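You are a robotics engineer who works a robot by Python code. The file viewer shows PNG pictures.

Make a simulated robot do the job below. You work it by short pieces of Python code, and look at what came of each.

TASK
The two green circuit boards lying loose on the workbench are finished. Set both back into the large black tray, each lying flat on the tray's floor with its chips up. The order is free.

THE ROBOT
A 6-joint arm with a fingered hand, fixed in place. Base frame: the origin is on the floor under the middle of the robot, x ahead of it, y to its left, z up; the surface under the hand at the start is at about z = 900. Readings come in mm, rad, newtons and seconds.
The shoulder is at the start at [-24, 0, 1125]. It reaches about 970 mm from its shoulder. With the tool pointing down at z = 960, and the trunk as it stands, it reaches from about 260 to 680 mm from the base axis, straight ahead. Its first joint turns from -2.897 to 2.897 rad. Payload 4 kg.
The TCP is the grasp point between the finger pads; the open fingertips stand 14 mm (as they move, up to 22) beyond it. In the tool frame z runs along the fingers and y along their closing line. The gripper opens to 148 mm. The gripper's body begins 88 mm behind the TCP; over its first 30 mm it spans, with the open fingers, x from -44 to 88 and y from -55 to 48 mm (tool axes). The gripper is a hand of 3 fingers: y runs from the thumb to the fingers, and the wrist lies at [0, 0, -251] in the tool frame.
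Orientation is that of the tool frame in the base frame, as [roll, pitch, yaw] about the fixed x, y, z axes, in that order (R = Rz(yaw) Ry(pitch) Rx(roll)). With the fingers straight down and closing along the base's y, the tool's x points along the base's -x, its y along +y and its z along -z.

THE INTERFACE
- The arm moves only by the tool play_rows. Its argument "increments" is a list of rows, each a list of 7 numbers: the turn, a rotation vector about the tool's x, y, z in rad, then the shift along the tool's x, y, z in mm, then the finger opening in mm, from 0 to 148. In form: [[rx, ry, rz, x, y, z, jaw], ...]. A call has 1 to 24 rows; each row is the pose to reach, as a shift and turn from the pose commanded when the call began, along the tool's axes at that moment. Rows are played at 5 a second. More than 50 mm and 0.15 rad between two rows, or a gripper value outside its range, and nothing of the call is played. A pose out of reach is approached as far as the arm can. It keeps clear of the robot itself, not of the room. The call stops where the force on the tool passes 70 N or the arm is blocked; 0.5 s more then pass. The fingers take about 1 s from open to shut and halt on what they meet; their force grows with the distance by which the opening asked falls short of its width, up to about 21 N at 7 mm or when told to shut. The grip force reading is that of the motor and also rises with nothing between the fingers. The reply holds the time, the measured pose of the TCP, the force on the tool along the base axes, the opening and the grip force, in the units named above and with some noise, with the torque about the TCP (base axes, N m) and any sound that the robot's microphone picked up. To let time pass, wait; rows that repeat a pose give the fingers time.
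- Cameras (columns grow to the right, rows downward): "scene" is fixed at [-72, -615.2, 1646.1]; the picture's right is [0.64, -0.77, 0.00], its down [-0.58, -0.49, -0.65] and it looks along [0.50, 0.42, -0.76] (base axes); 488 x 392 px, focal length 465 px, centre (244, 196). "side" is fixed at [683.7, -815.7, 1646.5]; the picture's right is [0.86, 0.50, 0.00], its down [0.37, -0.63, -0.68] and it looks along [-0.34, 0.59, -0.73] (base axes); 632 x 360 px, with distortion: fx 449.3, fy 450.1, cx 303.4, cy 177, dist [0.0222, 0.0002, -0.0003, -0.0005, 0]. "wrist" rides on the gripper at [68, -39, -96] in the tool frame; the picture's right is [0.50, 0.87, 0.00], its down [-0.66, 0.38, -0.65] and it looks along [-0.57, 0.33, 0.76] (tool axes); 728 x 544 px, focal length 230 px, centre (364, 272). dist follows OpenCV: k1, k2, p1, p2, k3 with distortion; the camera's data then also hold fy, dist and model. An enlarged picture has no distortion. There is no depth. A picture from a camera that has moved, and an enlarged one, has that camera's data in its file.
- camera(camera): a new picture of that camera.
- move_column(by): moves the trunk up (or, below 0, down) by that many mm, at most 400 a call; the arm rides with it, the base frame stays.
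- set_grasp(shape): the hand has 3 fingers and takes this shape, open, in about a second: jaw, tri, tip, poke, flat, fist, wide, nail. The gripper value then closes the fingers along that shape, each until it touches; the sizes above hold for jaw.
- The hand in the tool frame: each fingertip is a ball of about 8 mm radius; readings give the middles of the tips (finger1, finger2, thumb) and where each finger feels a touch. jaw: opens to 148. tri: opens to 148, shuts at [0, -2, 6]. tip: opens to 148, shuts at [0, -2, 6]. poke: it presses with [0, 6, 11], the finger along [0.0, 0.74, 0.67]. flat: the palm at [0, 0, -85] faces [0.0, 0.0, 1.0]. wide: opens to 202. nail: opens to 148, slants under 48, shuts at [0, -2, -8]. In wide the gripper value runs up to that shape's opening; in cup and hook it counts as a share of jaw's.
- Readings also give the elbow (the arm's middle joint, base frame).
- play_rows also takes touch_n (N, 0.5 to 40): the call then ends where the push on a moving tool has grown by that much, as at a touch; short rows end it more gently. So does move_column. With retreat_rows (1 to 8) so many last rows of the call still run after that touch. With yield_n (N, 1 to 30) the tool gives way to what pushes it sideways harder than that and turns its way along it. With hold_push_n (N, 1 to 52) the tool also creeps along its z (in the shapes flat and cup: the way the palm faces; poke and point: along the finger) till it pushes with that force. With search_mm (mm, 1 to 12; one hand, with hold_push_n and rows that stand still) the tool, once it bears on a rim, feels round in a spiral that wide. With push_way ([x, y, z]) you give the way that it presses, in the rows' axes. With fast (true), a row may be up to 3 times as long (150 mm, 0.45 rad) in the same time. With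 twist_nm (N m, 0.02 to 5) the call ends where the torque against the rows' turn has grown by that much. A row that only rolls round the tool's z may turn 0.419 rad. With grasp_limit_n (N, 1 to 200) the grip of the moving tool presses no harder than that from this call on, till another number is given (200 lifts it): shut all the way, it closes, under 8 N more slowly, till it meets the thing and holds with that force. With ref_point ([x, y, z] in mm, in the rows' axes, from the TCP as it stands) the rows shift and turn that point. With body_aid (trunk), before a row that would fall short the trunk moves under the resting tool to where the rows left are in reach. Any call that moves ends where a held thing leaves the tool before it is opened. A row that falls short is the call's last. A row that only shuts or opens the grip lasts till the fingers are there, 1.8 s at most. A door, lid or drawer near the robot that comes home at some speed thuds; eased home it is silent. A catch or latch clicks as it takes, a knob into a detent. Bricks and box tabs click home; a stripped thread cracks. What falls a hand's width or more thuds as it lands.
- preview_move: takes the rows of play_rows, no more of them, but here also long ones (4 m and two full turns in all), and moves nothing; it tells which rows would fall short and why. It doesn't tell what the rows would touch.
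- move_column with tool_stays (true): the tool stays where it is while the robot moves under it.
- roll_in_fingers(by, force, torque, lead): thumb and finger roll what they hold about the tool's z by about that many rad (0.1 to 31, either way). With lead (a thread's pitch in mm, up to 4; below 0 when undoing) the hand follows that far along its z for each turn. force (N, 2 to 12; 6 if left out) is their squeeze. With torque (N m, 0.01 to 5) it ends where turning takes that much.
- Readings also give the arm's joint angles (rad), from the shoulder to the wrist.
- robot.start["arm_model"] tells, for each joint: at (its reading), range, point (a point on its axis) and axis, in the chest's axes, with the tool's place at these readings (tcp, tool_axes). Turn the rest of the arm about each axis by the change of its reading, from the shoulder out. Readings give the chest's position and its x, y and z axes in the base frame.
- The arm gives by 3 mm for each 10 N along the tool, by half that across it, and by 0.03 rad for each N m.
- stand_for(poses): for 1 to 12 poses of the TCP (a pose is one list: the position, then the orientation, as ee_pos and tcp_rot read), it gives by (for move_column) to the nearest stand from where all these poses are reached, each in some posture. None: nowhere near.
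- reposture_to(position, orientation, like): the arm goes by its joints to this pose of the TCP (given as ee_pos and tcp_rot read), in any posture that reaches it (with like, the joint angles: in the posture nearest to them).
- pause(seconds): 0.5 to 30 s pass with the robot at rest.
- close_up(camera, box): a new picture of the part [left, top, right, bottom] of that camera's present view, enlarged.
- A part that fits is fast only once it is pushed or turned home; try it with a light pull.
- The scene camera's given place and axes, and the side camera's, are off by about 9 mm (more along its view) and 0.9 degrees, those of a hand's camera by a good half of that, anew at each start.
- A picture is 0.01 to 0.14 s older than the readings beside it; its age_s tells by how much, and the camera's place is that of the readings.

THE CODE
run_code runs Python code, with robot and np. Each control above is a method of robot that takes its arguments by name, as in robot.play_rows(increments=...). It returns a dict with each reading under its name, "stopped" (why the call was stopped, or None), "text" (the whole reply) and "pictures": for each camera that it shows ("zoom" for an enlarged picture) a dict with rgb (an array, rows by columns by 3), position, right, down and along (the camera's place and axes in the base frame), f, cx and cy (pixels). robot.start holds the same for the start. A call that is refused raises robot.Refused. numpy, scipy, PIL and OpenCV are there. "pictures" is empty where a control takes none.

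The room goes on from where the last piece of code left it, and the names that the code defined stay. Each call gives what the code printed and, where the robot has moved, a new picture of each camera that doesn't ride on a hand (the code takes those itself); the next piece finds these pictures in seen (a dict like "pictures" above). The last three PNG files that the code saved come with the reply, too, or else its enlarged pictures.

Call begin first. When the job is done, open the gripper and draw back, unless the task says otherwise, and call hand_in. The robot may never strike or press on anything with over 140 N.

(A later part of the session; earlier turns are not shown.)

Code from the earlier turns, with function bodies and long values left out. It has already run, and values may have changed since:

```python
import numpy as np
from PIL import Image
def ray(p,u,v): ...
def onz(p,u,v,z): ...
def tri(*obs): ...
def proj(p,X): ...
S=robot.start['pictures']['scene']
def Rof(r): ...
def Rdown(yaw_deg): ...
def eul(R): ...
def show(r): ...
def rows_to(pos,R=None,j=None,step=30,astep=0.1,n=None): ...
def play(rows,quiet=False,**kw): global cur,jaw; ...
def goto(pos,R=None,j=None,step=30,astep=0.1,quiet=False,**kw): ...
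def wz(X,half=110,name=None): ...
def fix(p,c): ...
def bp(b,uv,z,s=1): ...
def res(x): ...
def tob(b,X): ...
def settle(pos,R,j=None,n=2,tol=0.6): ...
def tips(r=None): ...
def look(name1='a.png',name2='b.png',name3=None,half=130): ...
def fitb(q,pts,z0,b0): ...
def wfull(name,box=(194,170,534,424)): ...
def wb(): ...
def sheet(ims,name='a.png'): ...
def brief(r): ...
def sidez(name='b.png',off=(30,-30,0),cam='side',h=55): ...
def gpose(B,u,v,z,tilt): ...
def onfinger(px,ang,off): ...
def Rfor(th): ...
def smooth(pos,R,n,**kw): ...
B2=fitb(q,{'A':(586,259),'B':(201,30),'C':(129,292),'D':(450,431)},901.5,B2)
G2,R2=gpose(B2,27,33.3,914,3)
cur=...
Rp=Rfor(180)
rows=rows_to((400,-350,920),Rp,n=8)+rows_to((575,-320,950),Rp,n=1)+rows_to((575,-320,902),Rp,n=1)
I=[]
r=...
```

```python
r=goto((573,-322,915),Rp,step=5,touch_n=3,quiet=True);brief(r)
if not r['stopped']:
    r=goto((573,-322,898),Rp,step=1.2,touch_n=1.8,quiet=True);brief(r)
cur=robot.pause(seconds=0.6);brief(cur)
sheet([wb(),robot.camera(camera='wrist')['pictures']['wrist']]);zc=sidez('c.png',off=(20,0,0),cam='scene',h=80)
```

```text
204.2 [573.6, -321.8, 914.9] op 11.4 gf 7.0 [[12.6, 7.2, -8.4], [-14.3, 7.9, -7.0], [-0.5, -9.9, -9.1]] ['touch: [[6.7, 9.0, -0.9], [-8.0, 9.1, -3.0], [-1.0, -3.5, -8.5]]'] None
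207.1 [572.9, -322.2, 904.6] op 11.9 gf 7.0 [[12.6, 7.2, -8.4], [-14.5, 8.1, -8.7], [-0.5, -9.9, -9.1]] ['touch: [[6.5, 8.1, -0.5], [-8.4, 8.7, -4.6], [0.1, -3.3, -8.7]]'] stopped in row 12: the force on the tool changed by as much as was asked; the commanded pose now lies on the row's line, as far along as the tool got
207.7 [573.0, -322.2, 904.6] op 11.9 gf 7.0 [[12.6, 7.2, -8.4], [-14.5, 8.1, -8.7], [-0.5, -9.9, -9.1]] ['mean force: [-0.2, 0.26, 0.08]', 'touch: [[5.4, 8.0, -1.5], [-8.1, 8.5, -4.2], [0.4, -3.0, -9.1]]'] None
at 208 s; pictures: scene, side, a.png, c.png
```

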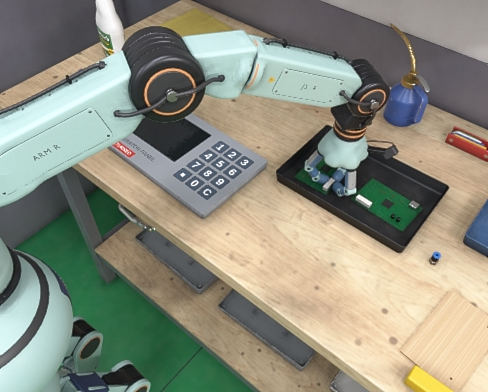

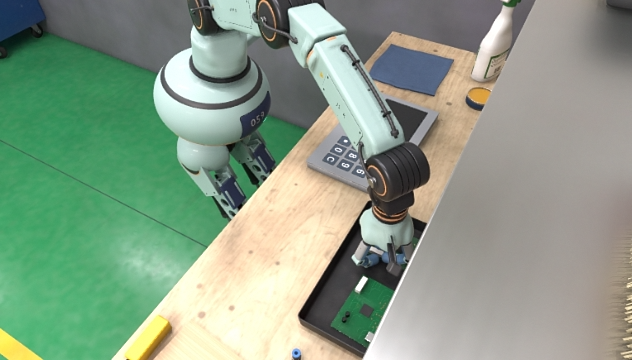

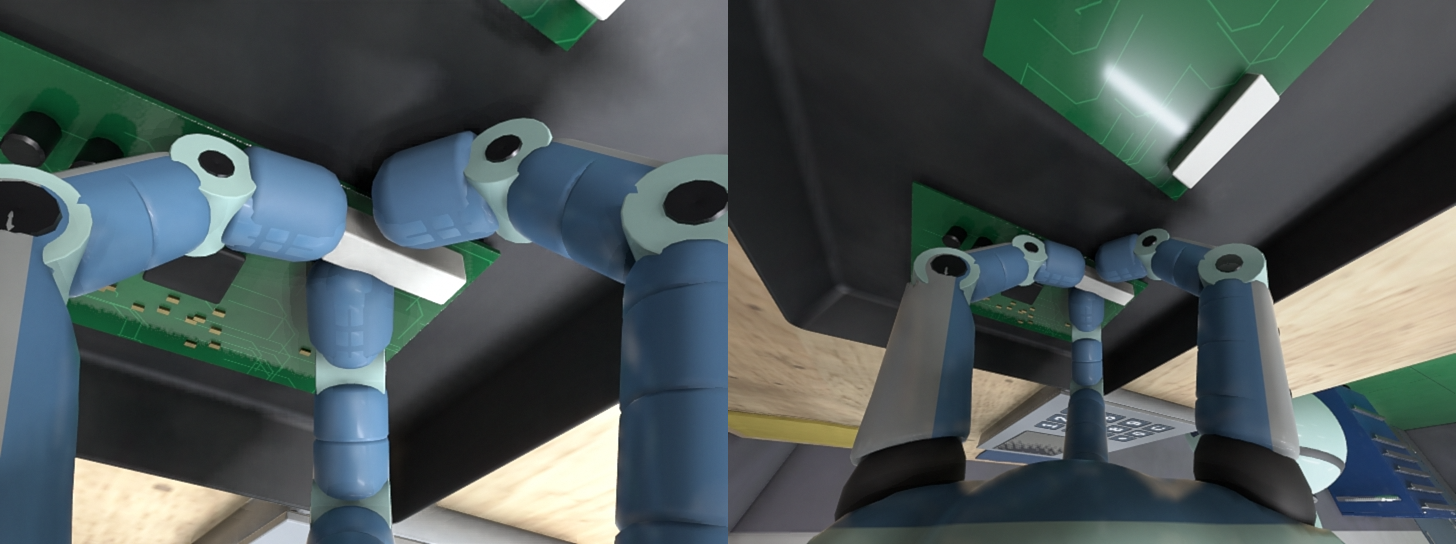

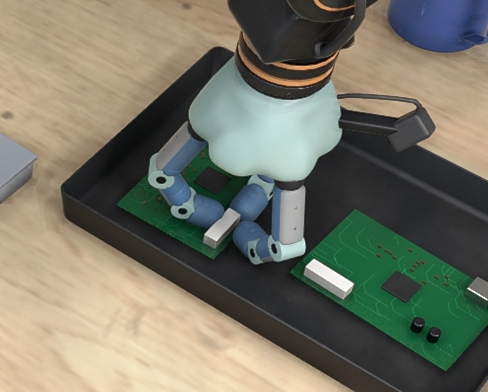

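```python
r=play([[0,0,0,0,0,0,24]]*3,quiet=True);brief(r)
P=np.array(cur['ee_pos'])
r=goto(P+[0,0,15],Rp,step=3,quiet=True);brief(r)
r=goto((555,-325,1010),Rp,step=15,quiet=True);brief(r)
play([[0,0,0,0,0,0,148]]*2,quiet=True,grasp_limit_n=200)
goto((500,-330,1060),Rdown(-150),quiet=True)
goto((550,-365,1040),Rdown(-30),quiet=True)
E1=robot.close_up(camera='wrist',box=[170,10,550,294])['pictures']['zoom'];Image.fromarray(E1['rgb']).save('a.png')
r=goto((452,-147,1105),Rdown(0))
cur=robot.pause(seconds=2)
E2=robot.close_up(camera='scene',box=[265,110,465,270])['pictures']['zoom'];Image.fromarray(E2['rgb']).save('b.png')
fin=robot.camera(camera='scene')['pictures']['scene']['rgb']
Image.fromarray(np.hstack([S['rgb'],fin,np.clip(np.abs(fin.astype(int)-S['rgb'])*3,0,255).astype(np.uint8)])).save('c.png')
```

```text
209.3 [573.5, -321.4, 906.5] op 23.7 gf 0.0 [[16.8, 10.4, -8.1], [-16.7, 9.4, -7.7], [-0.3, -20.1, -7.7]] ['mean force: [-0.05, 0.05, 0.81]', 'touch: [-, -, [2.9, -16.3, -0.8]]'] None
210.8 [573.4, -320.8, 919.4] op 23.8 gf 0.1 [[16.8, 10.4, -8.1], [-16.7, 9.4, -7.7], [-0.3, -20.1, -7.7]] [] None
212.7 [555.5, -325.8, 1009.1] op 23.8 gf 0.1 [[16.8, 10.4, -8.1], [-16.7, 9.4, -7.7], [-0.3, -20.1, -7.7]] [] None
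t 225.6 pos [449.8, -147.6, 1103.8] rot [-3.14, 0.008, 3.139] F [-0.2, 0.8, 0.1] T [0.02, -0.03, 0.01] open 147.8 gf 0.0 stop None
    fingertips: [[71.1, 41.1, 5.8], [-71.3, 40.9, 5.8], [-0.3, -81.4, 6.3]] | joint angles: [0.325, 0.225, 0.0, 1.648, 0.047, 1.134, -1.908] | joints allow a turn about the tool's z of: [4.887, -1.047]
at 228 s; pictures: scene, side, a.png, b.png, c.png
```

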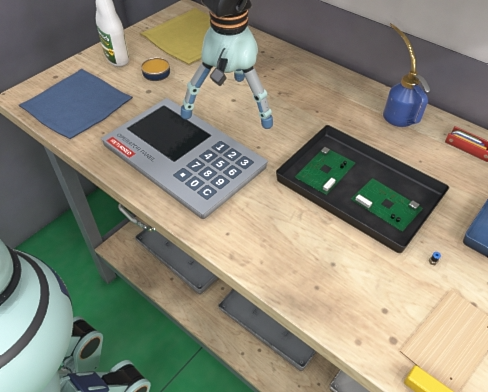

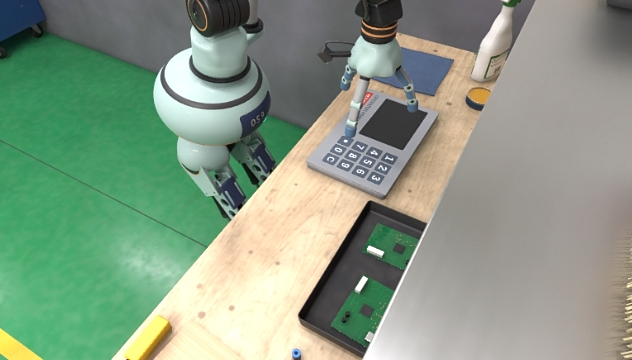

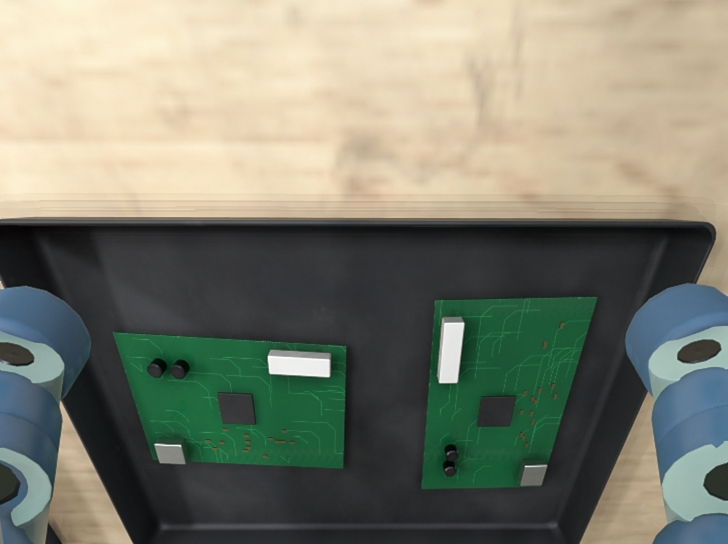

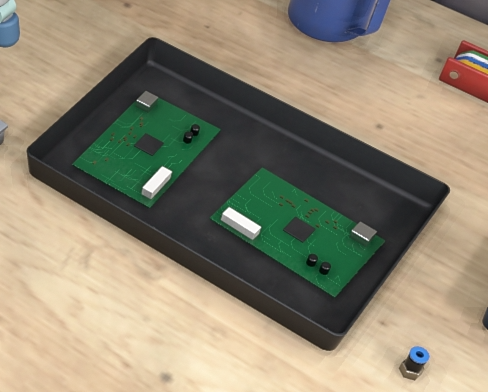

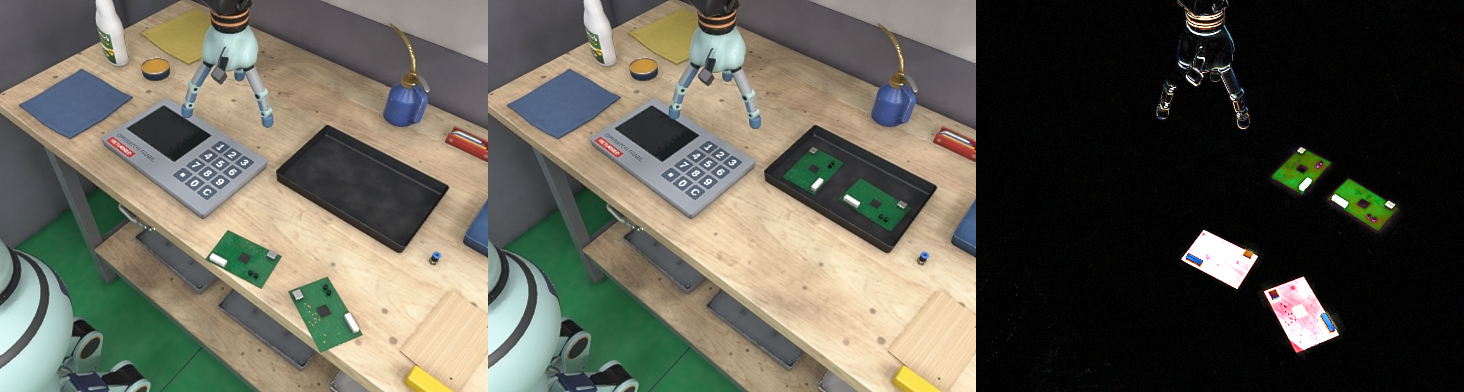

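Request:
hand_in()

```text
Handed in.
```

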